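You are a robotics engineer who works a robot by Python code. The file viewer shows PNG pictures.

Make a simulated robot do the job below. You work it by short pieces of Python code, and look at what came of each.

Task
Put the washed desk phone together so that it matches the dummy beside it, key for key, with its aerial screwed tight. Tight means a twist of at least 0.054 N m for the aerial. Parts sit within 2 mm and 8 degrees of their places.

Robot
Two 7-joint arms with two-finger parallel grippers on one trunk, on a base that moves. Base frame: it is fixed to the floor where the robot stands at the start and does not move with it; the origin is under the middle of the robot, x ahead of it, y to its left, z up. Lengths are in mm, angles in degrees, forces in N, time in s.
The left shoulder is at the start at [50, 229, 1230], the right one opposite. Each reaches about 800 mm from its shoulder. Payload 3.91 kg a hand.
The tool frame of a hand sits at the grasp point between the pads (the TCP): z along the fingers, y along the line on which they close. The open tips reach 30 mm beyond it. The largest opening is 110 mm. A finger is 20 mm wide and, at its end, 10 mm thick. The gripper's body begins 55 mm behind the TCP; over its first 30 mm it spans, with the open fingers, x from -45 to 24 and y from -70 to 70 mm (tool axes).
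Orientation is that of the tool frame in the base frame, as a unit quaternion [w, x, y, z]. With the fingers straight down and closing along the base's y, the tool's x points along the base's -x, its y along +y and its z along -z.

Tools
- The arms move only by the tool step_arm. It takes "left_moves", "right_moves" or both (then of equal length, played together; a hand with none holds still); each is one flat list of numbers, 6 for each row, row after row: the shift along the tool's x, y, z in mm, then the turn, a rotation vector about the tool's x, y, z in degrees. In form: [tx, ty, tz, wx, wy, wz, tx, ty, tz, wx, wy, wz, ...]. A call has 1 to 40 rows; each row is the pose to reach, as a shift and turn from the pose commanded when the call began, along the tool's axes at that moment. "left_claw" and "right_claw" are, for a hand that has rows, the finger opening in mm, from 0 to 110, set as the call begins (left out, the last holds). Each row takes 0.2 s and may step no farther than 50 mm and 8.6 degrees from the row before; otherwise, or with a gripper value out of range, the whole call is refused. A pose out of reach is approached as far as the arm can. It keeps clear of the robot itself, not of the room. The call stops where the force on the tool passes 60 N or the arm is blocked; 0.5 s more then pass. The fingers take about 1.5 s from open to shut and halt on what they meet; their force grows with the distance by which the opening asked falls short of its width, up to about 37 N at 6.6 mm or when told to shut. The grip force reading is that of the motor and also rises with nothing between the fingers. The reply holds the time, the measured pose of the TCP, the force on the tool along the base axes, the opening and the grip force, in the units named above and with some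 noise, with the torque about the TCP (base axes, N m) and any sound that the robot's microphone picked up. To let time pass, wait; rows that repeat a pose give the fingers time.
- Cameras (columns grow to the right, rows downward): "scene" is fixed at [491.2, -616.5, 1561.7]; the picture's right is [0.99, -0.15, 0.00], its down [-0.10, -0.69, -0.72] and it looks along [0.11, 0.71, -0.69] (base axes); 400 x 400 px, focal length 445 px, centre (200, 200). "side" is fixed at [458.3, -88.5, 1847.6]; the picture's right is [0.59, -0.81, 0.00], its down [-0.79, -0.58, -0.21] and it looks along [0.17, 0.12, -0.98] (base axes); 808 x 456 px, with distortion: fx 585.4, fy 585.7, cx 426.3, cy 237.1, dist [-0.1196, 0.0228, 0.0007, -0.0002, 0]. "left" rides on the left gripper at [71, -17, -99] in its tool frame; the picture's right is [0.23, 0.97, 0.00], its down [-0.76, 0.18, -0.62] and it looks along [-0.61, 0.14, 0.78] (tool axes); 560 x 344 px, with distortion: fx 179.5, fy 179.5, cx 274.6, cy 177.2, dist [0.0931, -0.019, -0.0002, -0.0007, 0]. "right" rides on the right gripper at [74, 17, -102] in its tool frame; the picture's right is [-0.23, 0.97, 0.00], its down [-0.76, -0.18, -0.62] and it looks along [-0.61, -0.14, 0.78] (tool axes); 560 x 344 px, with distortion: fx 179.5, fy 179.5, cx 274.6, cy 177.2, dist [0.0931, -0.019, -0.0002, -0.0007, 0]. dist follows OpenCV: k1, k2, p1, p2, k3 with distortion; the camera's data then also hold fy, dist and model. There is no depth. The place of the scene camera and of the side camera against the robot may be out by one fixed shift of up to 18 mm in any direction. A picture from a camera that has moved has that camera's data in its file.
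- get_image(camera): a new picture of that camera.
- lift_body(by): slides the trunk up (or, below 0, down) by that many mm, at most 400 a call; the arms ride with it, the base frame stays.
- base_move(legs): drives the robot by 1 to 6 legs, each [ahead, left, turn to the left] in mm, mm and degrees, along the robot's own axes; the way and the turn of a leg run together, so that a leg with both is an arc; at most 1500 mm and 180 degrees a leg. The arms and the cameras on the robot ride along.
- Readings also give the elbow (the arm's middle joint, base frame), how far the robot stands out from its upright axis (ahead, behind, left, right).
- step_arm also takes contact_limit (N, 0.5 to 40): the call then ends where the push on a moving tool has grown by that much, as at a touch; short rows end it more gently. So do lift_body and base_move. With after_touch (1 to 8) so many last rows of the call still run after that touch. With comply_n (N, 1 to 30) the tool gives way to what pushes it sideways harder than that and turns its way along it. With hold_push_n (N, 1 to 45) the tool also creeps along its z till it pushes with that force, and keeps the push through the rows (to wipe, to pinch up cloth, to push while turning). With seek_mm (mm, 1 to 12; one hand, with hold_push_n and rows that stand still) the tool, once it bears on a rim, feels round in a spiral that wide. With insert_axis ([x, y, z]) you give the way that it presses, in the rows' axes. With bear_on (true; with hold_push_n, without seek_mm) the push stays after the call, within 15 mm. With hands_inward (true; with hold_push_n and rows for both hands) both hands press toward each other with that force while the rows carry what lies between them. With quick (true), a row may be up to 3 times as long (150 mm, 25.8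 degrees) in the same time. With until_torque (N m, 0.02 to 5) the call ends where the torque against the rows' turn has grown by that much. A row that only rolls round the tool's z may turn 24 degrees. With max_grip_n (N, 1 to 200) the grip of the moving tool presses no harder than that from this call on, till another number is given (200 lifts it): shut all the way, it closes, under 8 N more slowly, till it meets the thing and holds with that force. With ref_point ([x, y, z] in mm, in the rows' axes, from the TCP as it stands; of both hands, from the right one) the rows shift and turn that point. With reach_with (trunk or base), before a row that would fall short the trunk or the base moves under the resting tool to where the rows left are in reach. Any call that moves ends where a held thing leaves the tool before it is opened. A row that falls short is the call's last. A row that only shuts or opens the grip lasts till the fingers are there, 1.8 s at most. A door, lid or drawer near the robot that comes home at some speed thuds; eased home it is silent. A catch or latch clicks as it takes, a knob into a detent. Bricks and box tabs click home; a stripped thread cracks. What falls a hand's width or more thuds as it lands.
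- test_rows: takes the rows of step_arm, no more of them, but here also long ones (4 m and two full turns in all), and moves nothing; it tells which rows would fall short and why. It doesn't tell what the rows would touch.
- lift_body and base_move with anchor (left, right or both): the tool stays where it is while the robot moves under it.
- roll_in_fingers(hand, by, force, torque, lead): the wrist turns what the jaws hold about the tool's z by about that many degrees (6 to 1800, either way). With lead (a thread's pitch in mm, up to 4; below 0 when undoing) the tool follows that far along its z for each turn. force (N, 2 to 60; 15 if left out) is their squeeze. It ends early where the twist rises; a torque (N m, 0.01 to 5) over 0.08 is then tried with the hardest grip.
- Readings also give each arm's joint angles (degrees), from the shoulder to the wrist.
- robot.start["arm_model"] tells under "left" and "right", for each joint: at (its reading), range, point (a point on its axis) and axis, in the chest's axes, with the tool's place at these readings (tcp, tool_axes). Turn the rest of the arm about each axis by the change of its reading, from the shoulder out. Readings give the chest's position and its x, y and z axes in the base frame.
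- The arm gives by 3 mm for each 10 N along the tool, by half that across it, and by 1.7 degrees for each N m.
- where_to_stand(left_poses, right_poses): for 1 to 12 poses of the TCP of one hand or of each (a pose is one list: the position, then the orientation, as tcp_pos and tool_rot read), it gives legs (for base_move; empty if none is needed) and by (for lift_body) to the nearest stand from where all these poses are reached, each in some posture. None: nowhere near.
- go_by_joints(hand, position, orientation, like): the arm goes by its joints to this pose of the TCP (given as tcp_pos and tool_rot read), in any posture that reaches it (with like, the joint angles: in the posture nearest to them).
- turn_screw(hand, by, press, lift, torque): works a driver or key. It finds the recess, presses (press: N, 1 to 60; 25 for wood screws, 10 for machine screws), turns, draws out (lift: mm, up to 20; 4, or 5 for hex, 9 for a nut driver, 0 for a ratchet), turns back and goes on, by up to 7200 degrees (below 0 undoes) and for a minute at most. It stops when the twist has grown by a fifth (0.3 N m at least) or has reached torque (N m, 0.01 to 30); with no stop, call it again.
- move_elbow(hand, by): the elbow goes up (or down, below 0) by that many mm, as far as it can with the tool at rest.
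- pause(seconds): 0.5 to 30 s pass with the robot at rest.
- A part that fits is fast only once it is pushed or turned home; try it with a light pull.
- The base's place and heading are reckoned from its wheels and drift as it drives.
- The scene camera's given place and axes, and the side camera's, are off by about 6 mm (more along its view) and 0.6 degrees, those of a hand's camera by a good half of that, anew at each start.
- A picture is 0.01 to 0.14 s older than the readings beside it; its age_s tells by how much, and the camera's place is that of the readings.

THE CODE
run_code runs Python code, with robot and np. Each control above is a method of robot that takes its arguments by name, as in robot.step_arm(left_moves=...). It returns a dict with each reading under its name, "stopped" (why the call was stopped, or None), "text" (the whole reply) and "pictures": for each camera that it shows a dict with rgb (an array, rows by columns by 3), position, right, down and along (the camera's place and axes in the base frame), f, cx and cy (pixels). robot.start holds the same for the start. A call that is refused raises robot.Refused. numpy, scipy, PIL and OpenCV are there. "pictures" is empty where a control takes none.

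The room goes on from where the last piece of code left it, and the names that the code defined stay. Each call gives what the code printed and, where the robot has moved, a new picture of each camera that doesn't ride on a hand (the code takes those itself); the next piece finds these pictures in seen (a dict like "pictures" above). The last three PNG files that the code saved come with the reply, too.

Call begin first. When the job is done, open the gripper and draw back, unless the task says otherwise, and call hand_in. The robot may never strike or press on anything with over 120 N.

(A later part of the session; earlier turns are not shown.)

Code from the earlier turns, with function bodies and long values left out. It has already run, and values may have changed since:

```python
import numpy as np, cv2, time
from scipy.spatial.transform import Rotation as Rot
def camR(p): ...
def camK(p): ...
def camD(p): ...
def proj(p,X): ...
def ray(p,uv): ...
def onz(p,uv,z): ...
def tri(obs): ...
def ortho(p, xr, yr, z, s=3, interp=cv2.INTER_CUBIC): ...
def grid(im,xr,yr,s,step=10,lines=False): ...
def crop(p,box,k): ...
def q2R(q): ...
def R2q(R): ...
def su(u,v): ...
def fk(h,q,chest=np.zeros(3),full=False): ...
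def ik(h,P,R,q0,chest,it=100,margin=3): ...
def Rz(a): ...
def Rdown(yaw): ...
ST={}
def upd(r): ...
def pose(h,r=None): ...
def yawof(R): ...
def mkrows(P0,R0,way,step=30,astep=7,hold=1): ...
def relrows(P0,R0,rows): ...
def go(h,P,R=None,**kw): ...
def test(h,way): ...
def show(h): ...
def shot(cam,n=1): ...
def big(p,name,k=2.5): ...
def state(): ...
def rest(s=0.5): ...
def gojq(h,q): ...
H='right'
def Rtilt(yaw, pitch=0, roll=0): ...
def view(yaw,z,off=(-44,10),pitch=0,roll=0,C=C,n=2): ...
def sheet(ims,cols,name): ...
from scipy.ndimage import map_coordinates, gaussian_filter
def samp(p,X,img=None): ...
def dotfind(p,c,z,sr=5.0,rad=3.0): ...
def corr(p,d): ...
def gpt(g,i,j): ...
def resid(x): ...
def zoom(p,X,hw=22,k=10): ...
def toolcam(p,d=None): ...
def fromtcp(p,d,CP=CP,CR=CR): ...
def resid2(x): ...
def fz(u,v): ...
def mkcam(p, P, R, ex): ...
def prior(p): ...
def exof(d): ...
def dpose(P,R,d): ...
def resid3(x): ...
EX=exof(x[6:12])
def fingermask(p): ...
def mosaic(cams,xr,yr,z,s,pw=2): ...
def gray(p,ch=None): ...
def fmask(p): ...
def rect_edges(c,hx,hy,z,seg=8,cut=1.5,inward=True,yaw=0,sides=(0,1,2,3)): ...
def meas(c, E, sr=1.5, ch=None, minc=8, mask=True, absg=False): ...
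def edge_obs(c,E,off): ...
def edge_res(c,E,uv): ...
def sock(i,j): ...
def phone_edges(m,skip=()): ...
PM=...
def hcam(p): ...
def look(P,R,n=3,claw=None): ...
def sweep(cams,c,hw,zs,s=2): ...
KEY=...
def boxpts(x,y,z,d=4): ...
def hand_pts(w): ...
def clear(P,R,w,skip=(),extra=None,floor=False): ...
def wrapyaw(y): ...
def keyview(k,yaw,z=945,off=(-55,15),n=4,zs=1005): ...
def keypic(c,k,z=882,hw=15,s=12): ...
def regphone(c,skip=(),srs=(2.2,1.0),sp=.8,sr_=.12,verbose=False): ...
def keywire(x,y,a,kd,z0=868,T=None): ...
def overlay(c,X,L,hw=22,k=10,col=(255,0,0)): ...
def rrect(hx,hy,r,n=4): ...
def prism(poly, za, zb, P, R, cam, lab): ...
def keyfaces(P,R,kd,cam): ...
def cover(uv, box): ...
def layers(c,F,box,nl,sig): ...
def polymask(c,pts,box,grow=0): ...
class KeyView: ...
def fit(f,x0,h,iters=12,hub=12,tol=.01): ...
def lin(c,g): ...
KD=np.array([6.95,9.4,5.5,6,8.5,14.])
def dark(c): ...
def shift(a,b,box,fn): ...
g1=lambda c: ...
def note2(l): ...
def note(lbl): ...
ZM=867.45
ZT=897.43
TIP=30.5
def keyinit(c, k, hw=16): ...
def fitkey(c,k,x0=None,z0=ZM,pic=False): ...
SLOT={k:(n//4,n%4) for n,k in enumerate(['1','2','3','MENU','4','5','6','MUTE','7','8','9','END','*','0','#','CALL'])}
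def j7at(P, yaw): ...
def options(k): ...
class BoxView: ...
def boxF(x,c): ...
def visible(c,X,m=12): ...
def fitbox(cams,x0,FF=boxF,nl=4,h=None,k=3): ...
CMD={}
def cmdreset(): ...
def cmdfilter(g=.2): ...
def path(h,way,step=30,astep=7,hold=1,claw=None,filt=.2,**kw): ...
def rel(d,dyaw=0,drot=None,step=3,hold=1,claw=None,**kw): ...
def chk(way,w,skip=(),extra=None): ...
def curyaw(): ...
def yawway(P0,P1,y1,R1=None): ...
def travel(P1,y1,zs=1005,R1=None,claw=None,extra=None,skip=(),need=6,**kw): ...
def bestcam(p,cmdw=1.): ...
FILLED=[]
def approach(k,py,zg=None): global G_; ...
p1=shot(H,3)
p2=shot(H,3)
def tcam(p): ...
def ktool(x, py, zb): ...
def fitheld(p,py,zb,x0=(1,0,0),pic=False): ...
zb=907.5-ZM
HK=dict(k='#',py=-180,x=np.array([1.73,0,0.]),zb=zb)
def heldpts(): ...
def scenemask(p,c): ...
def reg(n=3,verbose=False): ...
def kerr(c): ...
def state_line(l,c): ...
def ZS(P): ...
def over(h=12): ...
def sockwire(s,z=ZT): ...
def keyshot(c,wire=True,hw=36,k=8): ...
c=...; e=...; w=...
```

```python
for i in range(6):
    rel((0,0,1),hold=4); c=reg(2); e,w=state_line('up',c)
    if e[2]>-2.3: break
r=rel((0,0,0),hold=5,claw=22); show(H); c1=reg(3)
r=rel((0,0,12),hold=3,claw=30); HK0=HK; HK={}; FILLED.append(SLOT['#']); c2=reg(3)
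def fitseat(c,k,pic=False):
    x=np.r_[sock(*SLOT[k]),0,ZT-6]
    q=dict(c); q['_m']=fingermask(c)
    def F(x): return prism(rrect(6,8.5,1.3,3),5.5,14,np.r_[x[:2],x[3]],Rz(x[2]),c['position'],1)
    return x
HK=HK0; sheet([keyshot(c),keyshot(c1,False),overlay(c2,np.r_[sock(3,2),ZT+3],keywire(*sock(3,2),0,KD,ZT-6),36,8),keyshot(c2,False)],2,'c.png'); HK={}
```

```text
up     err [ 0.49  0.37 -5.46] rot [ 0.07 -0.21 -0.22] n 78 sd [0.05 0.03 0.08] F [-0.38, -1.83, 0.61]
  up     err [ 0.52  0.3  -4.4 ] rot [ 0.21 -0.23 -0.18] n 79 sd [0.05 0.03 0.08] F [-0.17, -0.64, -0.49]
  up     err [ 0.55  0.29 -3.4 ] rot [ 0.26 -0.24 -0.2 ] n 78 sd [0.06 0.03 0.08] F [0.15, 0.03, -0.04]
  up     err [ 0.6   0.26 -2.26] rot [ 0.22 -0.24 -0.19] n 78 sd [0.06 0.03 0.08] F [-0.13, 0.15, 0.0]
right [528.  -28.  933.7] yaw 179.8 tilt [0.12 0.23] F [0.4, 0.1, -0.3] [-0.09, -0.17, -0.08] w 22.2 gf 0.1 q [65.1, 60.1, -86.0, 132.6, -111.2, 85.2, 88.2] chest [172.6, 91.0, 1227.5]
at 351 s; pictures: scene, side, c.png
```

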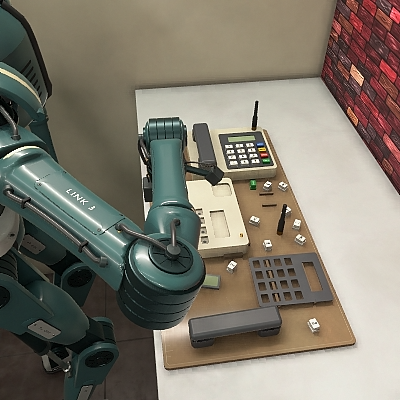

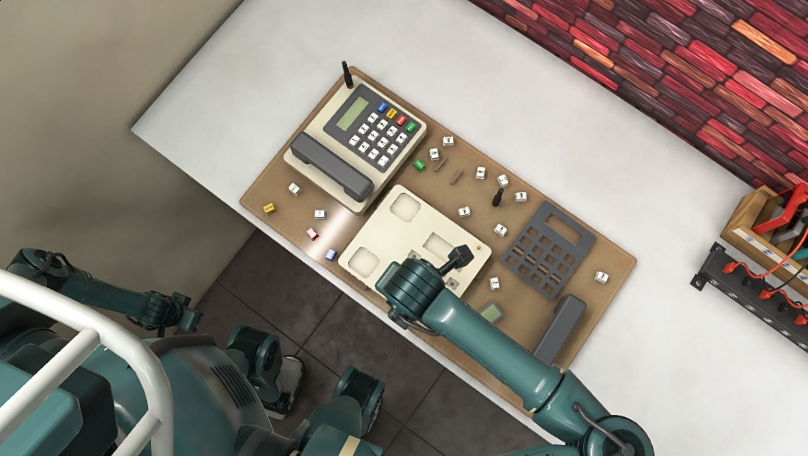

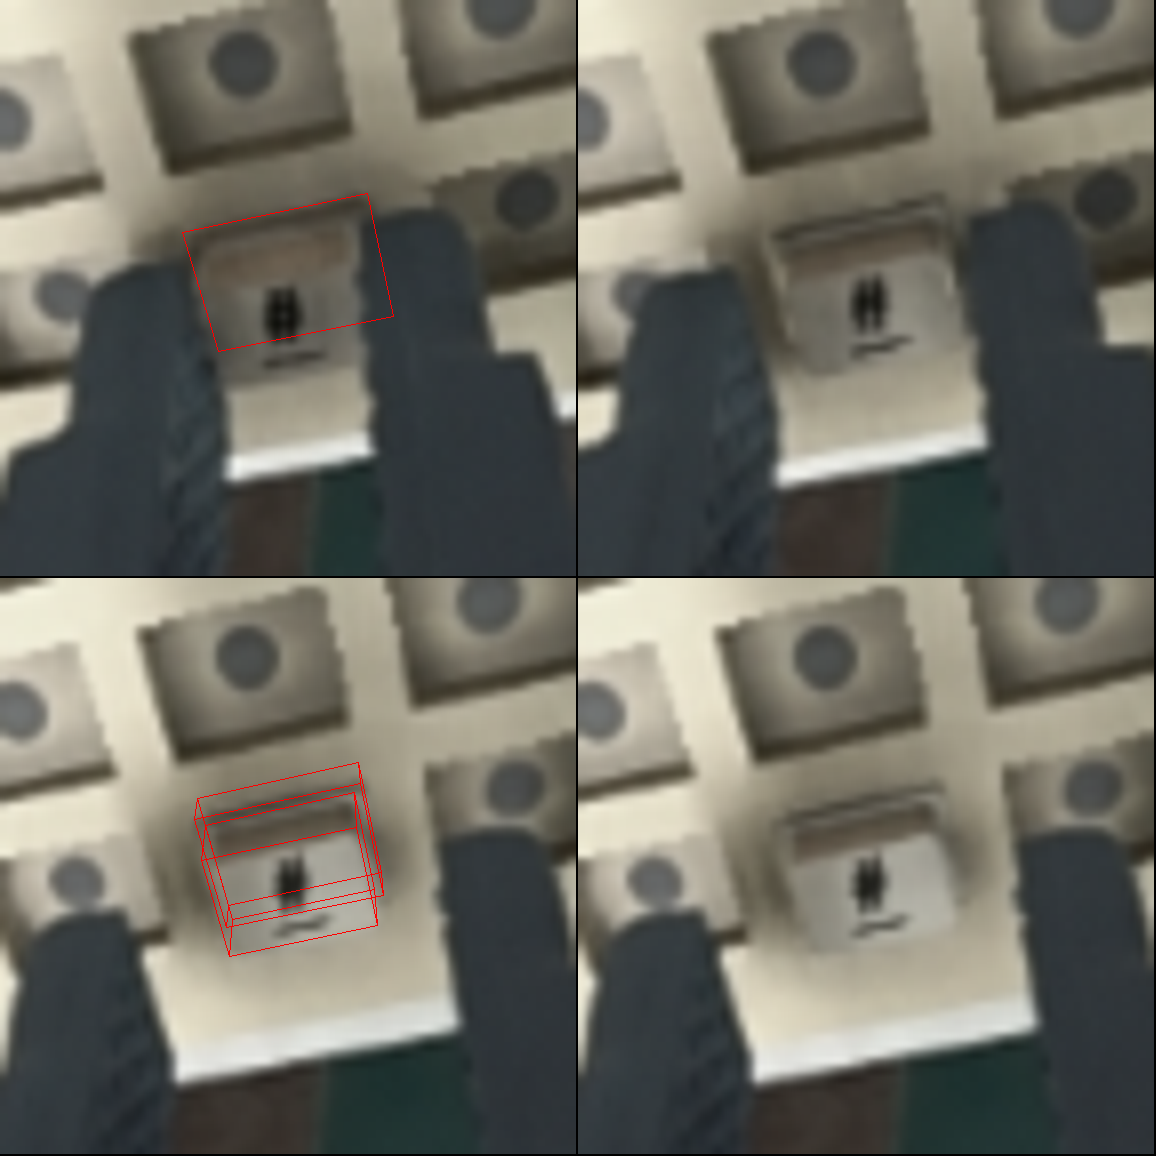

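```python
def isfree(k,py):
    i,j=SLOT[k]; nb=[(i-1,j),(i+1,j)] if py in(-90,-270) else [(i,j-1),(i,j+1)]
    return not any(n in FILLED for n in nb)
def zest(ps):
    # ps: list of (picture, commanded z); estimate of true z minus commanded z
    return np.sum([2*(prior(p)[0][2]-z) for p,z in ps])/(2*len(ps)+1.5)
LOG={}
def pick(k,py,g=3.6):
    global HK
    zg=ZM+14-g+TIP; G=approach(k,py,zg+1)
    ps=[(G['c'],CMD['P'][2])]; off=G['off']; R=G['c']['Rt']
    d=R@np.array([off[0] if abs(off[0])>1.2 else 0,off[1] if abs(off[1])>.7 else 0,0]); d[2]=zg-(CMD['P'][2]+zest(ps))
    rel(d,dyaw=G['dy'] if abs(G['dy'])>.8 else 0,hold=3); p0=shot(H,2); ps.append((p0,CMD['P'][2]))
    z=CMD['P'][2]+zest(ps)
    cr=regphone(p0,FILLED)
    print('  grip z %.2f (cmd %.2f tcp %.1f prior %.1f reg %.1f n %d)'%(z,CMD['P'][2],p0['tcp'][2],prior(p0)[0][2],cr['P'][2],cr['n']))
    if z>zg+.7: rel((0,0,-1),hold=3); p0=shot(H,2); ps.append((p0,CMD['P'][2])); z=CMD['P'][2]+zest(ps); print('  lower',z)
    r=rel((0,0,0),hold=8,claw=0,max_grip_n=15); w=r['right_gripper_width']; p1=shot(H,2)
    if abs(w-(G['wk']-.8))>1: raise RuntimeError('width %.1f'%w)
    r=rel((0,0,22),step=5,hold=3); p2=shot(H,3); zb=z-ZM+.2
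    xa,ra=fitheld(p1,py,zb,(off[0] if abs(off[0])<=1.2 else 0,0,0)); x,rms,im=fitheld(p2,py,zb,xa,pic=True)
    print('  held w %.1f'%r['right_gripper_width'],'at grip',xa,'lifted',x,'rms %.1f'%rms,'zb %.2f'%zb)
    LOG[k]=dict(p1=p1,p2=p2,im=im,old=KEY[k]); KEY.pop(k)
    HK=dict(k=k,py=py,x=np.array([x[0],0,np.clip((x[2]+xa[2])/4,-1,1)]),zb=zb)
    if abs(x[0]-xa[0])>.6: raise RuntimeError('key moved in the fingers or a poor fit')
def setzb(dz):
    HK['zb']+=dz; HK['x'][0]-=.52*dz
def center(c,h,tol=.25,n=6):
    e,w=kerr(c)
    for it in range(n):
        if np.abs(e[:2]).max()<tol and abs(e[2]-h)<.9 and abs(w[2])<.45 and np.abs(w[:2]).max()<1.1: break
        d=-e+[0,0,h]; rw=np.array([-w[0] if abs(w[0])>.8 else 0,-w[1] if abs(w[1])>.8 else 0,-w[2] if abs(w[2])>.35 else 0])
        if abs(d[2])<.7: d[2]=0
        if it>=2:
            # fine: a half-degree lean moves the key's foot 0.35 mm
            for ax in(0,1):
                if tol<=abs(e[ax])<.62:
                    a=np.array([0,np.sign(e[0]),0]) if ax==0 else np.array([-np.sign(e[1]),0,0])
                    if abs((w+a*.5)[1-ax])<.95: rw=rw+a*.5; d[ax]=0
                elif abs(e[ax])<tol: d[ax]=0
        rel(d,drot=rw,hold=3); c=reg(2); e,w=kerr(c)
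    print('  centred in',it,e,w); return c
def place(verbose=False):
    global HK
    k=HK['k']; free=isfree(k,HK['py']); over(12); c=reg(2); e,w=kerr(c)
    if np.abs(e[:2]).max()>3 or c['n']<15: raise RuntimeError('poor registration %s %d'%(e,c['n']))
    c=center(c,1.8); tries=0
    zstop=ZT+8+TIP+1.15
    for i in range(40):
        e,w=kerr(c)
        if not free and c['P'][2]<zstop and e[2]<-1.3: break
        if e[2]<-5: break
        rel((0,0,-1),hold=4); c=reg(2); e,w=kerr(c); F=np.array(ST['r']['right_mean force'])
        if verbose: state_line('down',c)
        if np.abs(F[:2]).max()>2.2 and e[2]<-.8:
            d=np.where(np.abs(F[:2])>2.2,np.sign(F[:2])*.5,0); rel((d[0],d[1],0),hold=4); c=reg(2); e,w=kerr(c); F=np.array(ST['r']['right_mean force'])
            if verbose: state_line('ease',c)
        if F[2]>1.6:
            if e[2]<-1.6: break
            state_line('RIM',c); tries+=1
            if tries>4: raise RuntimeError('does not enter')
            if abs(e[2])<1.3: setzb(e[2])
            rel((0,0,2.5),hold=3); c=center(reg(2),1.3,tol=.2,n=8)
    e,w=state_line('final',c); print('  tips over top %.1f'%(c['P'][2]-TIP-ZT),'free',free)
    if e[2]>-1.3: raise RuntimeError('not in')
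    LOG[k]['cin']=c; wk=12 if HK['py'] in(-90,-270) else 17
    rel((0,0,0),hold=5,claw=wk+4); rel((0,0,14),step=5,hold=1); rel((0,0,0),hold=3,claw=wk+14)
    HK={}; FILLED.append(SLOT[k]); c=reg(3); LOG[k]['cout']=c
    X=np.r_[sock(*SLOT[k]),ZT+3]; q=np.c_[rrect(6,8.5,0)+sock(*SLOT[k]),np.full(4,ZT+8)]
    a=overlay(c,X,np.array([[q[i],q[(i+1)%4]] for i in range(4)]),26,7)
    LOG[k]['pic']=np.hstack([np.asarray(crop(LOG[k]['p2'],(252,126,304,178),7)),np.asarray(a)])
    return LOG[k]['pic']
pick('4',-90,3.8); im=place(True); sheet([im,LOG['4']['im']],1,'c.png')
```

```text
4 seen [720.15 -64.9    0.75] was [720.11 -66.1    0.86] rms 8.5
  low: key in tool [ 0.92 -0.75 41.68] dyaw 0.5 z: cmd 909.2 tcp 908.4 cam 909.8 reg 909.9 66 0.12622968787163907
  grip z 908.87 (cmd 908.78 tcp 910.3 prior 910.1 reg 909.9 n 67)
  lower 908.271604772952
  held w 11.1 at grip [ 1.55 -0.39 -2.72] lifted [ 3.51 -0.75  1.61] rms 9.5 zb 41.02
Traceback (most recent call last):
  File "code57", line 74, in <module>
    pick('4',-90,3.8); im=place(True); sheet([im,LOG['4']['im']],1,'c.png')
    ~~~~^^^^^^^^^^^^^
  File "code57", line 26, in pick
    if abs(x[0]-xa[0])>.6: raise RuntimeError('key moved in the fingers or a poor fit')
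                           ^^^^^^^^^^^^^^^^^^^^^^^^^^^^^^^^^^^^^^^^^^^^^^^^^^^^^^^^^^^^
RuntimeError: key moved in the fingers or a poor fit
at 366 s; pictures: scene, side
```

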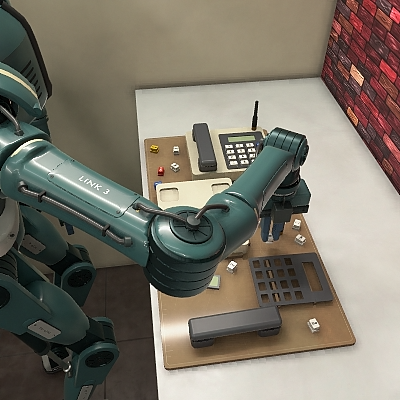

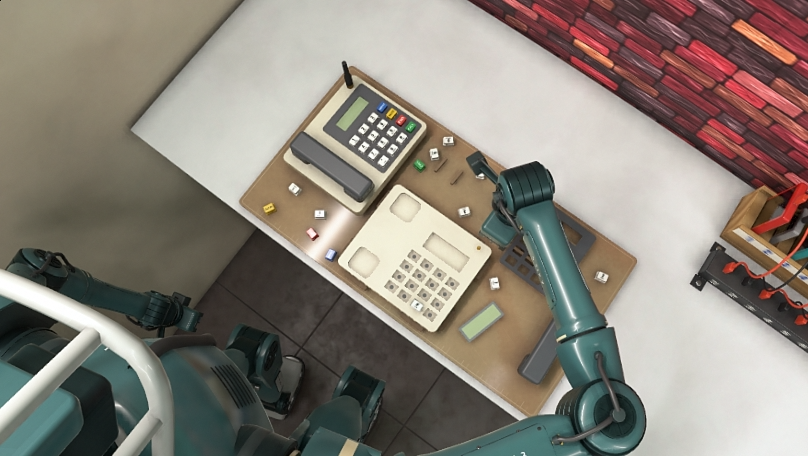

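```python
L=LOG['4']; sheet([crop(G_['c'],(245,120,315,180),8),crop(L['p1'],(245,120,315,180),8),crop(L['p2'],(245,120,315,180),8)],3,'c.png'); L['im'].save('d.png')
```

```text
at 366 s; pictures: c.png, d.png
```

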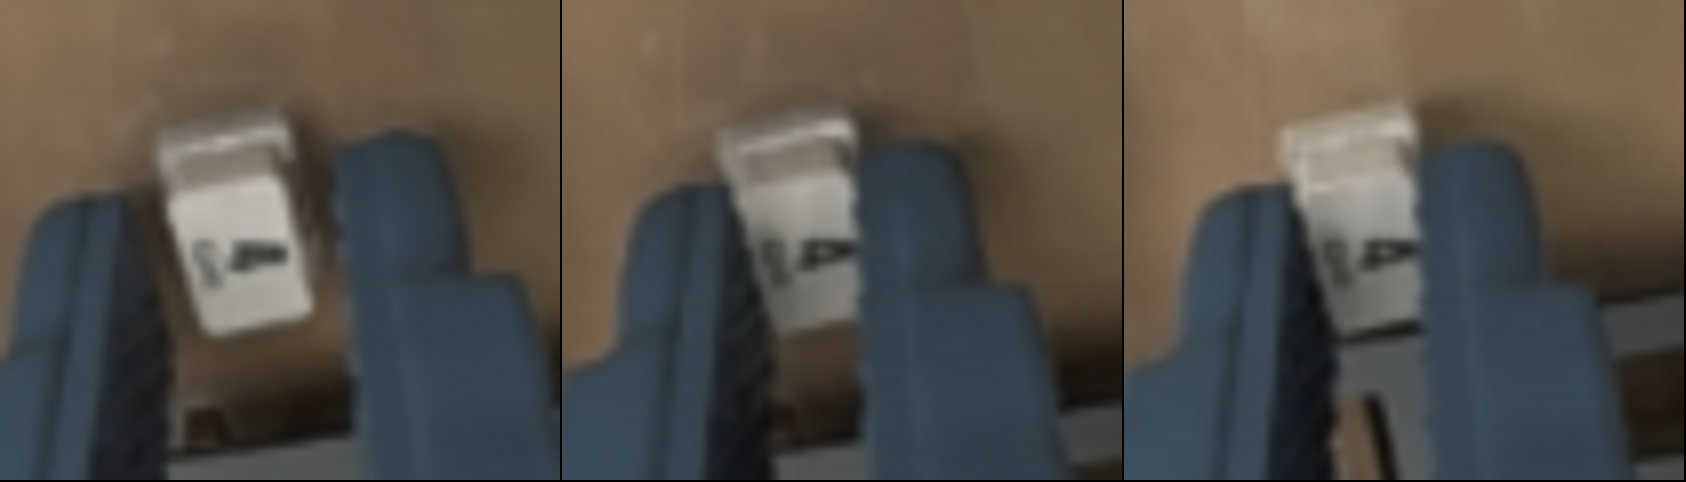

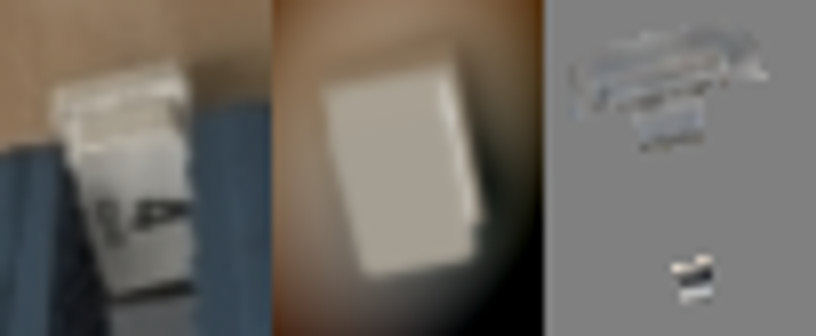

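```python
def heldedge(p,py,zb,x0,sr=1.3):
    c=tcam(p); hx,hy=(KD[1],KD[0]) if py in(-90,-270) else (KD[0],KD[1])
    def col(X):
        uv=proj(c,np.array(X)); return np.array([map_coordinates(c['f32'][...,i],[uv[:,1],uv[:,0]],order=1).mean() for i in range(3)])
    ys=np.linspace(-hy+2,hy-2,7)
    a=col([[x0+hx,y,zb-2.7] for y in ys]); b=col([[x0+hx+2,y,zb] for y in ys]); ch=(a-b)/np.linalg.norm(a-b)
    E=np.array([[[x0+hx,y0,zb],[x0+hx,y1,zb],[1,0,0]] for y0,y1 in((-hy+1.5,hy-1.5),(-hy+1.5,0),(0,hy-1.5))],float)
    off,st,ok=meas(c,E,sr,ch=tuple(np.round(ch,2)),mask=False)
    return x0+off[0],np.degrees((off[1]-off[2])/(hy-1.5)),st[0],bool(ok[0])
print('#',heldedge(p2,-180,907.5-ZM,1.7),heldedge(p1,-180,907.5-ZM,1.7))
print('4',heldedge(L['p2'],-90,41.02,1.5),heldedge(L['p1'],-90,41.02,1.5))
print(fitheld(L['p1'],-90,41.02,(1.5,0,0)))
```

```text
# (np.float64(1.4154371313807552), np.float64(-0.41417077065776925), np.float64(76.71770930629151), True) (np.float64(1.2007427083335003), np.float64(-0.35491954632029216), np.float64(41.01845714897986), True)
4 (np.float64(1.0529589088796119), np.float64(-0.42050523122511413), np.float64(40.748536094787084), True) (np.float64(0.777061341767512), np.float64(0.6806346834555936), np.float64(20.198824254026658), True)
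(array([ 1.55, -0.38, -2.69]), 7.901602021396855)
at 366 s; pictures: none, as the robot has not moved
```

```python
def pick(k,py,g=3.6):
    global HK
    zg=ZM+14-g+TIP; G=approach(k,py,zg+1)
    ps=[(G['c'],CMD['P'][2])]; off=G['off']; R=G['c']['Rt']
    d=R@np.array([off[0] if abs(off[0])>1.2 else 0,off[1] if abs(off[1])>.7 else 0,0]); d[2]=zg-(CMD['P'][2]+zest(ps))
    rel(d,dyaw=G['dy'] if abs(G['dy'])>.8 else 0,hold=3); p0=shot(H,2); ps.append((p0,CMD['P'][2]))
    z=CMD['P'][2]+zest(ps)
    if z>zg+.7: rel((0,0,-1),hold=3); p0=shot(H,2); ps.append((p0,CMD['P'][2])); z=CMD['P'][2]+zest(ps)
    cr=regphone(p0,FILLED)
    print('  grip z %.2f (cmd %.2f tcp %.1f prior %.1f reg %.1f n %d)'%(z,CMD['P'][2],p0['tcp'][2],prior(p0)[0][2],cr['P'][2],cr['n']))
    zb=z-ZM+.2; P,R=prior(p0); P[2]=ZM+zb; c0=mkcam(p0,P,R,EX); kx,rms=fitkey(c0,k,G['k2']); xpre=(R.T@(np.r_[kx[:2],ZM]-P))[0]
    r=rel((0,0,0),hold=8,claw=0,max_grip_n=15); w=r['right_gripper_width']; p1=shot(H,2)
    if abs(w-(G['wk']-.8))>1: raise RuntimeError('width %.1f'%w)
    r=rel((0,0,12),step=4,hold=3); p2=shot(H,3)
    e=heldedge(p2,py,zb,xpre)
    print('  held w %.1f'%r['right_gripper_width'],'x before %.2f edge %.2f yaw %.1f strength %.0f'%(xpre,e[0],e[1],e[2]),e[3],'zb %.2f'%zb)
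    LOG[k]=dict(p0=p0,p1=p1,p2=p2,old=KEY[k]); KEY.pop(k)
    HK=dict(k=k,py=py,x=np.array([e[0]+.2,0,0]),zb=zb)
    if not e[3] or abs(e[0]-xpre)>1: raise RuntimeError('key moved in the fingers or a poor fit')
HK=dict(k='4',py=-90,x=np.array([1.27,0,0]),zb=41.02)
im=place(True); sheet([im],1,'c.png')
```

```text
centred in 5 [-0.04 -0.65  1.9 ] [-0.02  0.15 -0.27]
  down   err [ 0.02 -0.46  0.52] rot [-0.02  0.19 -0.25] n 49 sd [0.08 0.05 0.06] F [-0.13, 0.38, 0.01]
  down   err [-0.   -0.45 -0.47] rot [-0.01  0.19 -0.24] n 49 sd [0.08 0.05 0.06] F [0.21, -0.22, 0.03]
  down   err [ 0.   -0.44 -0.43] rot [-0.    0.17 -0.24] n 49 sd [0.08 0.05 0.06] F [0.12, -0.06, -0.48]
  down   err [ 0.11 -0.44 -2.5 ] rot [-0.01  0.12 -0.23] n 49 sd [0.08 0.05 0.06] F [0.2, 0.21, -0.14]
  down   err [ 0.18 -0.44 -3.56] rot [ 0.01  0.2  -0.23] n 49 sd [0.08 0.05 0.06] F [0.38, -0.18, 0.12]
  down   err [ 0.17 -0.43 -3.49] rot [ 0.    0.21 -0.23] n 49 sd [0.07 0.05 0.06] F [0.34, 0.07, -0.02]
  down   err [ 0.24  0.36 -5.58] rot [-0.03  0.12 -0.23] n 37 sd [0.08 0.06 0.08] F [-0.17, -0.6, 0.34]
  final  err [ 0.24  0.36 -5.58] rot [-0.03  0.12 -0.23] n 37 sd [0.08 0.06 0.08] F [-0.17, -0.6, 0.34]
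  tips over top 4.9 free True
at 387 s; pictures: scene, side, c.png
```

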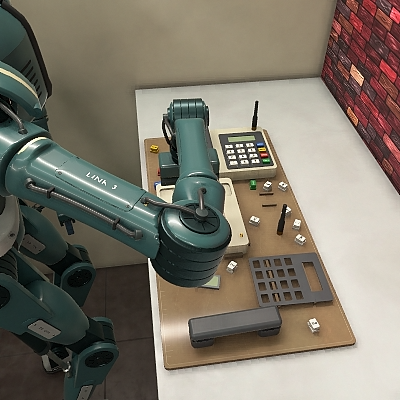

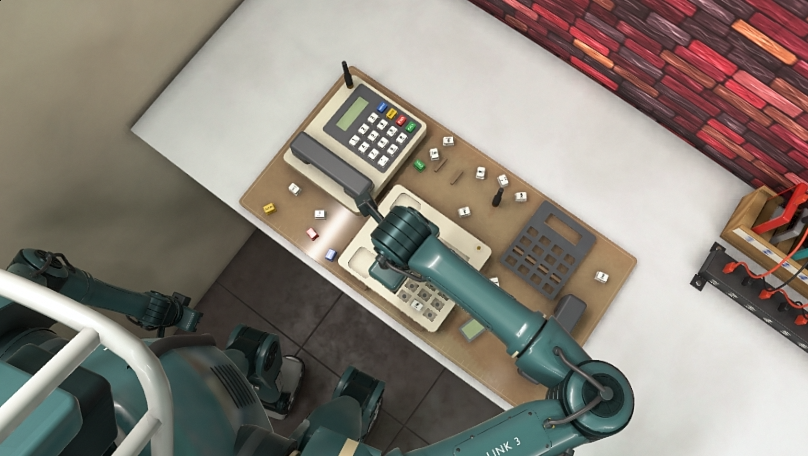

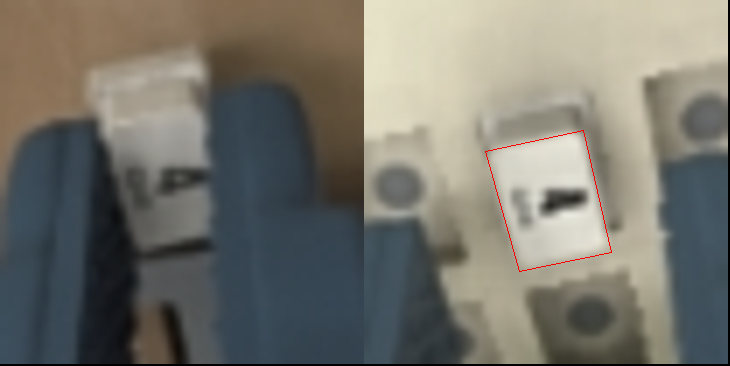

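```python
ims=[]
for k,py in (('5',-90),('6',-90)):
    print([o for o in options(k) if o[0]==py]); pick(k,py,3.8); ims.append(place()); sheet(ims,2,'c.png')
```

```text
[(-90, -51, -88, 9.4, 'k*')]
5 seen [789.83 -60.08  39.22] was [790.3  -61.26  39.37] rms 8.9
  low: key in tool [ 1.71 -0.01 42.35] dyaw 0.6 z: cmd 909.2 tcp 910.6 cam 910.3 reg 910.6 5 0.8813770395158019
  grip z 908.67 (cmd 907.97 tcp 909.9 prior 909.6 reg 910.0 n 5)
  held w 11.1 x before 0.24 edge -0.66 yaw -2.4 strength 30 True zb 41.42
  centred in 5 [0.35 0.74 1.67] [-0.13  0.01  0.07]
  final  err [ 0.38  0.05 -5.4 ] rot [-0.08  0.03  0.05] n 55 sd [0.06 0.05 0.06] F [-0.18, -0.59, 2.28]
  tips over top 5.5 free True
[(-90, -134, 9, 3.5, 'rail1')]
6 seen [763.47 107.68 -43.32] was [764.76 106.28 -44.21] rms 9.2
  low: key in tool [-0.42 -1.55 42.07] dyaw 2.2 z: cmd 909.2 tcp 909.1 cam 910.7 reg 909.9 0 0
  grip z 908.31 (cmd 908.47 tcp 908.5 prior 908.6 reg 908.6 n 0)
  held w 11.2 x before -0.38 edge -2.06 yaw -25.3 strength 9 False zb 41.06
Traceback (most recent call last):
  File "code61", line 4, in <module>
    print([o for o in options(k) if o[0]==py]); pick(k,py,3.8); ims.append(place()); sheet(ims,2,'c.png')
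                                                ~~~~^^^^^^^^^^
  File "code60", line 20, in pick
    if not e[3] or abs(e[0]-xpre)>1: raise RuntimeError('key moved in the fingers or a poor fit')
                                     ^^^^^^^^^^^^^^^^^^^^^^^^^^^^^^^^^^^^^^^^^^^^^^^^^^^^^^^^^^^^
RuntimeError: key moved in the fingers or a poor fit
at 435 s; pictures: scene, side, c.png
```

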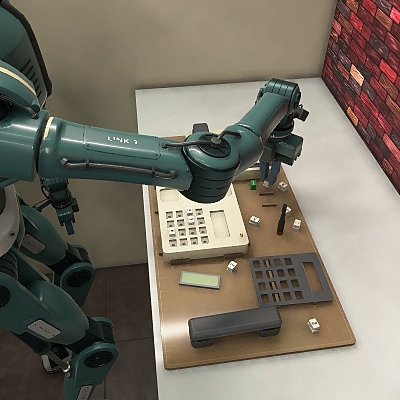

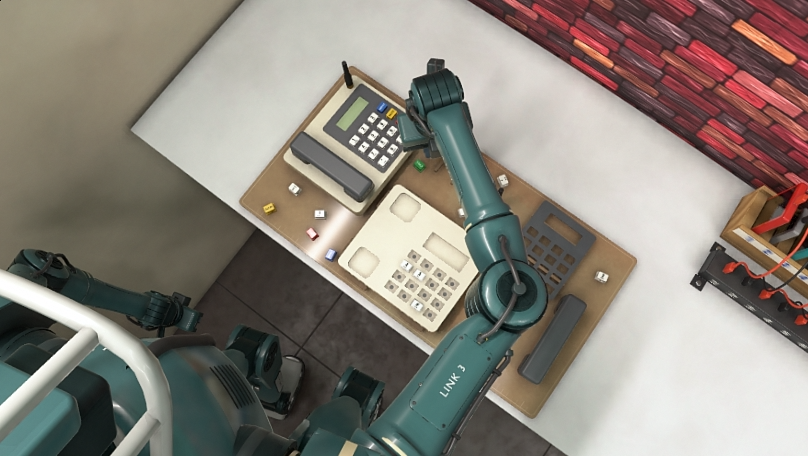

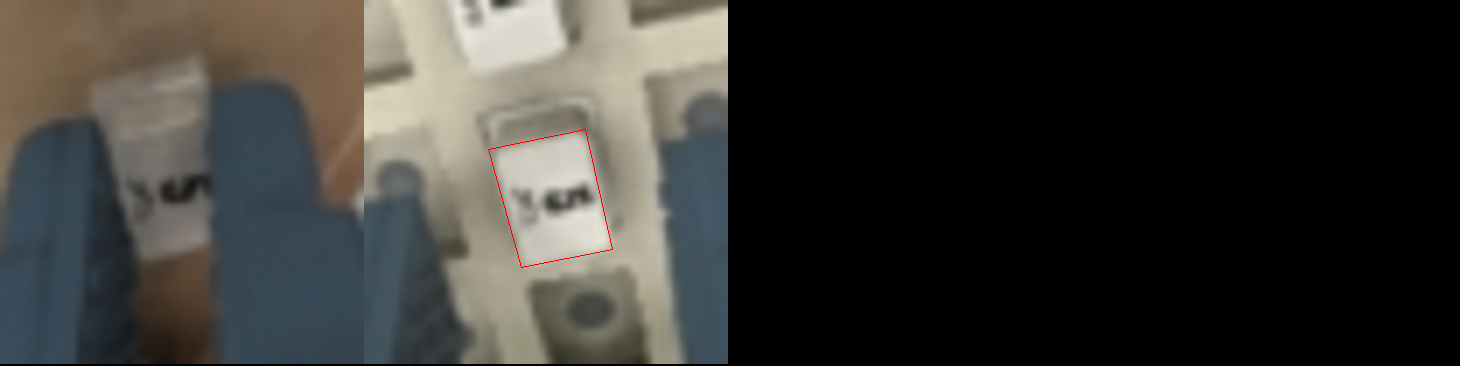

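```python
L=LOG['6']; sheet([crop(L[n],(245,120,315,180),8) for n in('p0','p1','p2')],3,'c.png')
```

```text
at 435 s; pictures: c.png
```

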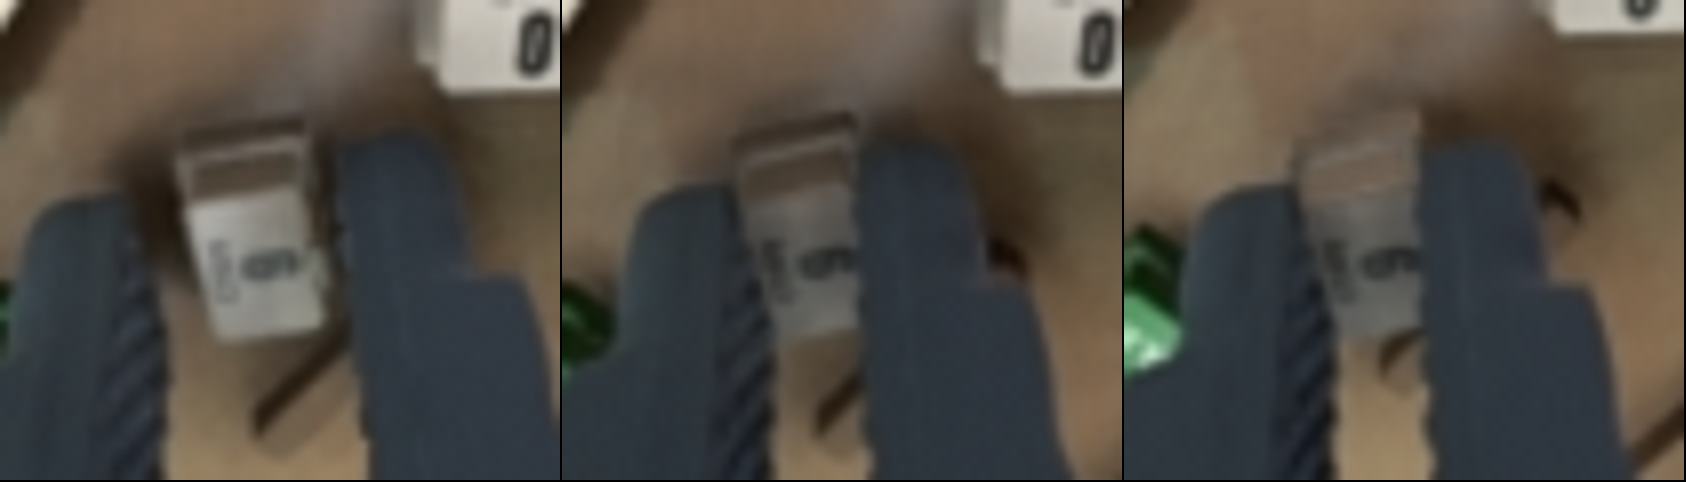

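```python
def edges3(p,py,zb,x0,sr=1.1):
    c=tcam(p); S_=py in(-90,-270); hx,hy=(KD[1],KD[0]) if S_ else (KD[0],KD[1]); cx_,cy_=(8.5,6) if S_ else (6,8.5)
    out=[]
    for xe,ze,ya,yb in ((hx,zb,-hy+1.5,hy-1.5),(cx_,zb-14,-cy_+1.5,cy_-2),(-cx_,zb-14,-cy_+1.5,cy_-4.2)):
        ts=np.arange(-sr-.4,sr+.41,.1); ys=np.linspace(ya,yb,12)
        X=np.stack(np.broadcast_arrays(x0+xe+ts[None],ys[:,None],ze),-1); uv=proj(c,X)
        v=np.stack([map_coordinates(c['f32'][...,i],[uv[...,1],uv[...,0]],order=3).mean(0) for i in range(3)],-1)
        d=np.linalg.norm(v[8:]-v[:-8],axis=1)/.8; tt=ts[4:-4]; k=d.argmax()
        if k in(0,len(d)-1): out.append((np.nan,0)); continue
        out.append((x0+tt[k]+.05*(d[k-1]-d[k+1])/min(d[k-1]-2*d[k]+d[k+1],-1e-9),d[k]))
    return np.array(out).T
for k,py,zb,x0,ps in [('#',-180,907.5-ZM,1.5,(p1,p2)),('4',-90,41.02,1.2,None),('5',-90,41.42,0,None),('6',-90,41.06,-.2,None)]:
    for p in ps or (LOG[k]['p1'],LOG[k]['p2']): print(k,*edges3(p,py,zb,x0))
```

```text
# [1.21 1.85 1.83] [ 39.73  47.42 115.61]
# [1.41 0.89 1.85] [ 74.63  36.27 100.58]
4 [ nan 1.48 1.36] [ 0.   46.52 58.87]
4 [1.05 1.88 1.33] [40.35 23.14 94.17]
5 [-0.84  0.04 -0.38] [20.21 23.19 48.43]
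5 [-0.66 -0.99 -0.4 ] [29.58 28.23 54.18]
6 [-0.08  0.12  0.2 ] [33.51 27.99 30.13]
6 [ 0.29 -0.33  0.03] [ 6.09 14.53 35.74]
at 435 s; pictures: none, as the robot has not moved
```

```python
def heldx(ps,py,zb,x0):
    for it in range(2):
        v=[];w=[]
        for p in ps:
            e,s=edges3(p,py,zb,x0)
            for n,(b,wt) in enumerate(((.22,.8),(-.25,.25),(-.15,1))):
                if np.isfinite(e[n]) and s[n]>15: v.append(e[n]+b); w.append(wt*min(s[n],50))
        if len(v)<2: return np.nan,9,0
        v=np.array(v);w=np.array(w); o=np.argsort(v); m=v[o][np.searchsorted(np.cumsum(w[o]),w.sum()/2)]
        k=np.abs(v-m)<.45; x0=np.average(v[k],weights=w[k])
    return x0,float(v[k].std()),int(k.sum())
def pick(k,py,g=3.6):
    global HK
    zg=ZM+14-g+TIP; G=approach(k,py,zg+1)
    ps=[(G['c'],CMD['P'][2])]; off=G['off']; R=G['c']['Rt']
    d=R@np.array([off[0] if abs(off[0])>1.2 else 0,off[1] if abs(off[1])>.7 else 0,0]); d[2]=zg-(CMD['P'][2]+zest(ps))
    rel(d,dyaw=np.clip(G['dy'],-1.5,1.5) if abs(G['dy'])>.8 else 0,hold=3); p0=shot(H,2); ps.append((p0,CMD['P'][2]))
    z=CMD['P'][2]+zest(ps)
    if z>zg+.7: rel((0,0,-1),hold=3); p0=shot(H,2); ps.append((p0,CMD['P'][2])); z=CMD['P'][2]+zest(ps)
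    cr=regphone(p0,FILLED)
    print('  grip z %.2f (cmd %.2f tcp %.1f prior %.1f reg %.1f n %d)'%(z,CMD['P'][2],p0['tcp'][2],prior(p0)[0][2],cr['P'][2],cr['n']))
    zb=z-ZM+.3; P,R=prior(p0); P[2]=ZM+zb; c0=mkcam(p0,P,R,EX); kx,rms=fitkey(c0,k,G['k2']); xpre=(R.T@(np.r_[kx[:2],ZM]-P))[0]
    r=rel((0,0,0),hold=8,claw=0,max_grip_n=15); w=r['right_gripper_width']; p1=shot(H,3)
    if abs(w-(G['wk']-.8))>1: raise RuntimeError('width %.1f'%w)
    r=rel((0,0,12),step=4,hold=3); p2=shot(H,3)
    e=heldx((p1,p2),py,zb,xpre)
    print('  held w %.1f'%r['right_gripper_width'],'x before %.2f now %.2f sd %.2f n %d'%(xpre,*e),'zb %.2f'%zb)
    LOG[k]=dict(p0=p0,p1=p1,p2=p2,old=KEY[k]); KEY.pop(k)
    HK=dict(k=k,py=py,x=np.array([e[0],0,0]),zb=zb)
    if not abs(e[0]-xpre)<1.1 or abs(r['right_gripper_width']-w)>.4: raise RuntimeError('key moved in the fingers or a poor fit')
print(heldx((L['p1'],L['p2']),-90,41.06,-.38))
HK['x'][0]=heldx((L['p1'],L['p2']),-90,41.06,-.38)[0]
ims=[place()]; sheet(ims,2,'c.png')
for k,py in (('MUTE',-90),):
    print([o for o in options(k) if o[0]==py]); pick(k,py,3.8); ims.append(place()); sheet(ims,2,'c.png')
```

```text
(np.float64(-0.002094337126725755), 0.1157173362486002, 4)
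  centred in 5 [0.25 0.56 1.98] [0.07 0.75 0.01]
  final  err [ 0.25  0.46 -5.47] rot [ 0.11  0.65 -0.02] n 58 sd [0.06 0.05 0.06] F [0.22, 0.13, 0.11]
  tips over top 5.1 free True
[(-90, -207, 129, 32.9, 'k1')]
MUTE seen [ 513.96  280.73 -117.26] was [ 513.04  279.94 -117.4 ] rms 5.7
  low: key in tool [ 1.41  1.24 41.68] dyaw 5.2 z: cmd 909.2 tcp 908.8 cam 909.4 reg 909.1 0 0
  grip z 908.41 (cmd 908.67 tcp 908.3 prior 908.9 reg 908.9 n 0)
  held w 11.1 x before -1.96 now nan sd 9.00 n 0 zb 41.26
Traceback (most recent call last):
  File "code64", line 36, in <module>
    print([o for o in options(k) if o[0]==py]); pick(k,py,3.8); ims.append(place()); sheet(ims,2,'c.png')
                                                ~~~~^^^^^^^^^^
  File "code64", line 31, in pick
    if not abs(e[0]-xpre)<1.1 or abs(r['right_gripper_width']-w)>.4: raise RuntimeError('key moved in the fingers or a poor fit')
                                                                     ^^^^^^^^^^^^^^^^^^^^^^^^^^^^^^^^^^^^^^^^^^^^^^^^^^^^^^^^^^^^
RuntimeError: key moved in the fingers or a poor fit
at 472 s; pictures: scene, side, c.png
```

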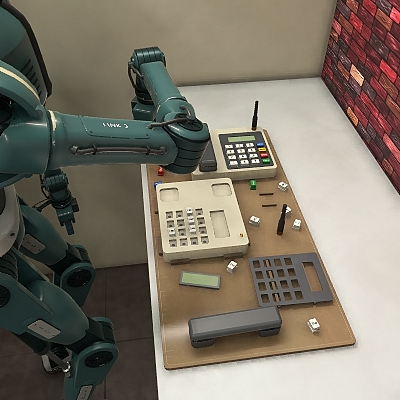

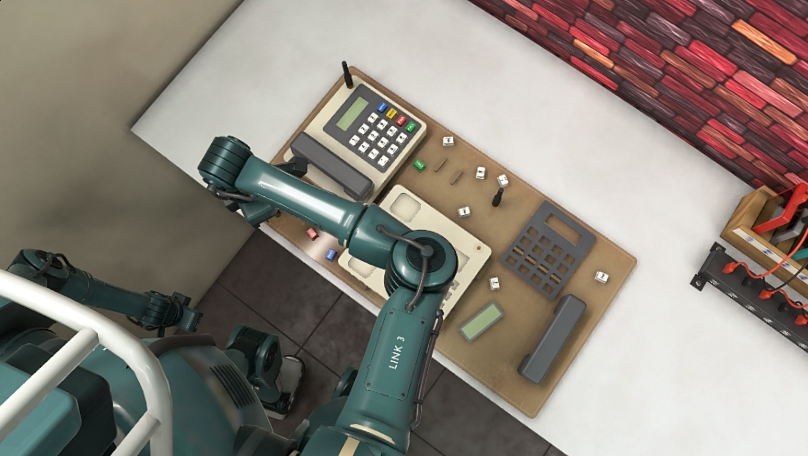

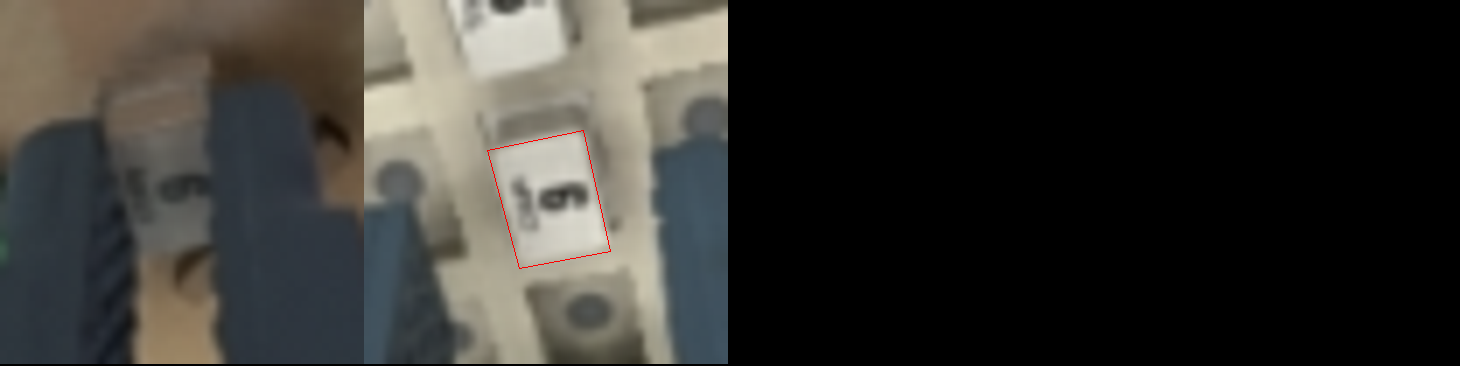

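```python
L=LOG['MUTE']; sheet([crop(G_['c'],(245,120,315,180),6)]+[crop(L[n],(245,120,315,180),6) for n in('p0','p1','p2')],4,'c.png')
for x0 in (-1,0,1): print(x0,[edges3(L[n],-90,41.26,x0)[0] for n in('p1','p2')],heldx((L['p1'],L['p2']),-90,41.26,x0))
```

```text
-1 [array([nan, nan, nan]), array([-1.75,   nan,   nan])] (nan, 9, 0)
0 [array([0.23, 0.9 , 0.38]), array([0.11, 0.89, 0.4 ])] (np.float64(0.6461911257512855), 0.0022803965955973116, 2)
1 [array([0.23, 0.9 , 0.38]), array([ nan, 0.89, 0.4 ])] (np.float64(0.6461911257512848), 0.0022803965955973116, 2)
at 472 s; pictures: c.png
```

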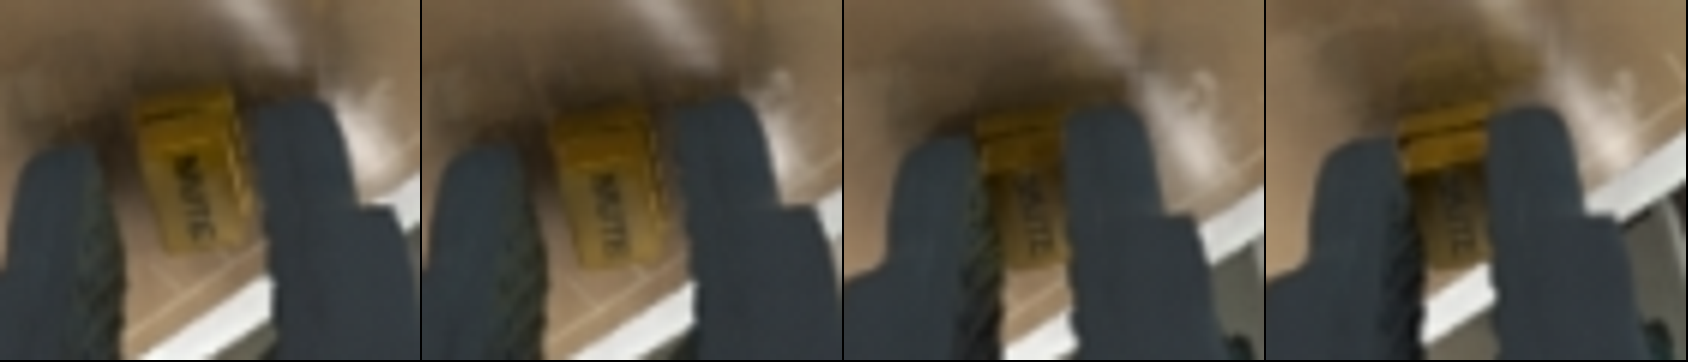

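```python
def heldwire(p,py,zb,x,k=12,gain=1):
    c=tcam(p); c['rgb']=np.clip(p['f32']*gain,0,255).astype(np.uint8); S_=py in(-90,-270); hx,hy=(KD[1],KD[0]) if S_ else (KD[0],KD[1]); cx_,cy_=(8.5,6) if S_ else (6,8.5)
    Lw=np.array([[[x+xe,s*yy,ze],[x+xe,s*(yy-2),ze]] for xe,yy,ze in((hx,hy,zb),(hx,hy,zb-5.5),(cx_,cy_,zb-14),(-cx_,cy_,zb-14)) for s in(-1,1)],float)
    return overlay(c,[0,0,30],Lw,22,k,(255,0,0))
sheet([heldwire(L['p2'],-90,41.26,x,10,1.9) for x in(.3,-2)]+[heldwire(LOG['4']['p2'],-90,41.02,1.25,10)],3,'c.png')
for x0 in (-3,-2): print(x0,[edges3(L[n],-90,41.26,x0) for n in('p1','p2')])
```

```text
-3 [array([[-3.47, -3.52, -2.86],
       [ 7.85, 11.56, 43.67]]), array([[-3.1 , -3.34, -3.01],
       [22.52, 46.43, 98.23]])]
-2 [array([[-1.92,   nan, -2.86],
       [ 7.44,  0.  , 43.67]]), array([[  nan,   nan, -3.01],
       [ 0.  ,  0.  , 98.23]])]
at 472 s; pictures: c.png
```

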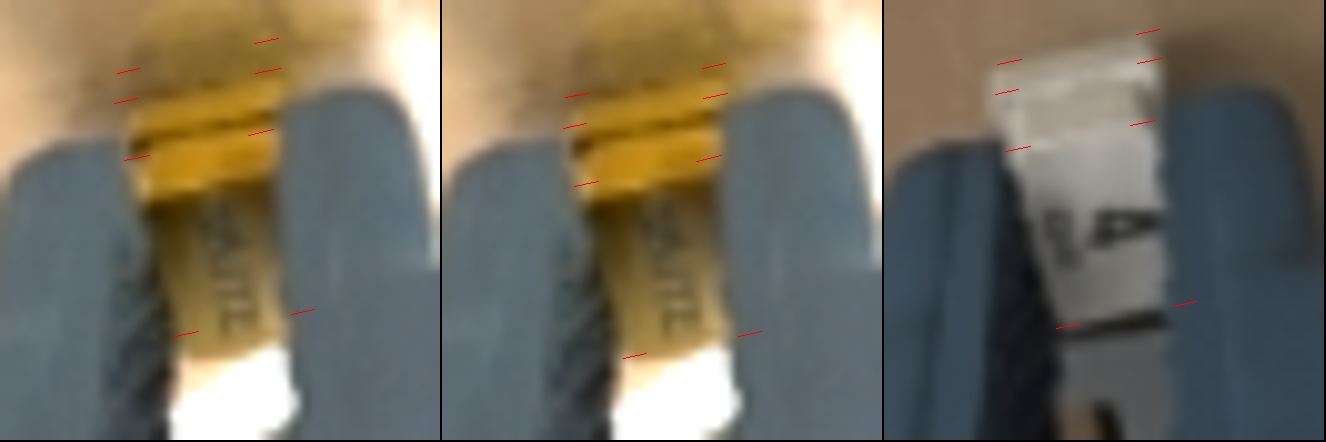

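```python
def scanx(ps,py,zb):
    S_=py in(-90,-270); hx,hy=(KD[1],KD[0]) if S_ else (KD[0],KD[1]); cx_,cy_=(8.5,6) if S_ else (6,8.5); ts=np.arange(-4.9,4.91,.1); tot=0
    for p in ps:
        c=tcam(p)
        for xe,ze,ya,yb,b in ((hx,zb,-hy+1.5,hy-1.5,-.22),(cx_,zb-14,-cy_+1.5,cy_-2,0),(-cx_,zb-14,-cy_+1.5,cy_-4.2,.15)):
            X=np.stack(np.broadcast_arrays(xe+b+ts[None],np.linspace(ya,yb,12)[:,None],ze),-1); uv=proj(c,X)
            v=np.stack([map_coordinates(c['f32'][...,i],[uv[...,1],uv[...,0]],order=1).mean(0) for i in range(3)],-1)
            tot=tot+np.sqrt(np.linalg.norm(v[8:]-v[:-8],axis=1)/.8)
    return ts[4:-4][tot.argmax()]
for k in LOG: print(k,scanx((LOG[k]['p1'],LOG[k]['p2']),-90,41.2))
import inspect
def pick(k,py,g=3.6):
    global HK
    zg=ZM+14-g+TIP; G=approach(k,py,zg+1)
    ps=[(G['c'],CMD['P'][2])]; off=G['off']; R=G['c']['Rt']
    d=R@np.array([off[0] if abs(off[0])>1.8 else 0,off[1] if abs(off[1])>.7 else 0,0]); d[2]=zg-(CMD['P'][2]+zest(ps))
    rel(d,dyaw=np.clip(G['dy'],-1,1) if .8<abs(G['dy'])<3 else 0,hold=3); p0=shot(H,2); ps.append((p0,CMD['P'][2]))
    z=CMD['P'][2]+zest(ps)
    if z>zg+.7: rel((0,0,-1),hold=3); p0=shot(H,2); ps.append((p0,CMD['P'][2])); z=CMD['P'][2]+zest(ps)
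    cr=regphone(p0,FILLED)
    print('  grip z %.2f (cmd %.2f tcp %.1f prior %.1f reg %.1f n %d)'%(z,CMD['P'][2],p0['tcp'][2],prior(p0)[0][2],cr['P'][2],cr['n']))
    zb=z-ZM+.3; P,R=prior(p0); P[2]=ZM+zb; c0=mkcam(p0,P,R,EX); kx,rms=fitkey(c0,k,G['k2']); xpre=(R.T@(np.r_[kx[:2],ZM]-P))[0]
    r=rel((0,0,0),hold=8,claw=0,max_grip_n=15); w=r['right_gripper_width']; p1=shot(H,3)
    if abs(w-(G['wk']-.8))>1: raise RuntimeError('width %.1f'%w)
    r=rel((0,0,12),step=4,hold=3); p2=shot(H,3)
    xs=scanx((p1,p2),py,zb); e=heldx((p1,p2),py,zb,xs)
    print('  held w %.1f'%r['right_gripper_width'],'x before %.2f scan %.1f now %.2f sd %.2f n %d'%(xpre,xs,*e),'zb %.2f'%zb)
    LOG[k]=dict(p0=p0,p1=p1,p2=p2,old=KEY[k],py=py,zb=zb,x=e[0]); KEY.pop(k)
    HK=dict(k=k,py=py,x=np.array([e[0],0,0]),zb=zb)
    if not abs(e[0]-xpre)<1.3 or abs(r['right_gripper_width']-w)>.4: raise RuntimeError('key moved in the fingers or a poor fit')
HK['x'][0]=heldx((L['p1'],L['p2']),-90,41.26,-3.1)[0]; print(HK)
ims=[place()]; sheet(ims,2,'c.png')
for k,py in (('*',0),):
    print([o for o in options(k) if o[0]==py]); pick(k,py,3.8); ims.append(place()); sheet(ims,2,'c.png')
```

```text
4 0.9999999999999787
5 -0.40000000000001634
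6 -1.7763568394002505e-14
MUTE -3.1000000000000068
{'k': 'MUTE', 'py': -90, 'x': array([-3.06,  0.  ,  0.  ]), 'zb': np.float64(41.25866712361123)}
  centred in 5 [0.23 0.3  2.43] [-0.43  0.66 -0.01]
  final  err [ 0.06  0.43 -5.26] rot [-0.46  0.63 -0.01] n 55 sd [0.06 0.06 0.08] F [0.05, -0.1, -0.18]
  tips over top 5.5 free True
[(0, -211, 74, 7.1, 'aer')]
* seen [795.76 -17.73 149.23] was [795.88 -19.53 149.26] rms 27.2
  low: key in tool [-0.82  0.61 41.39] dyaw -1.7 z: cmd 909.2 tcp 907.7 cam 909.3 reg 908.5 0 0
  grip z 908.21 (cmd 909.07 tcp 907.7 prior 908.3 reg 908.3 n 0)
  held w 16.2 x before -0.69 scan -0.7 now -0.26 sd 0.21 n 3 zb 41.06
  centred in 2 [0.12 0.14 1.34] [ 0.13  0.05 -0.17]
  final  err [-0.01 -0.57 -5.05] rot [ 0.16  0.14 -0.15] n 44 sd [0.05 0.13 0.07] F [-1.24, 0.51, 0.07]
  tips over top 5.5 free True
at 534 s; pictures: scene, side, c.png
```

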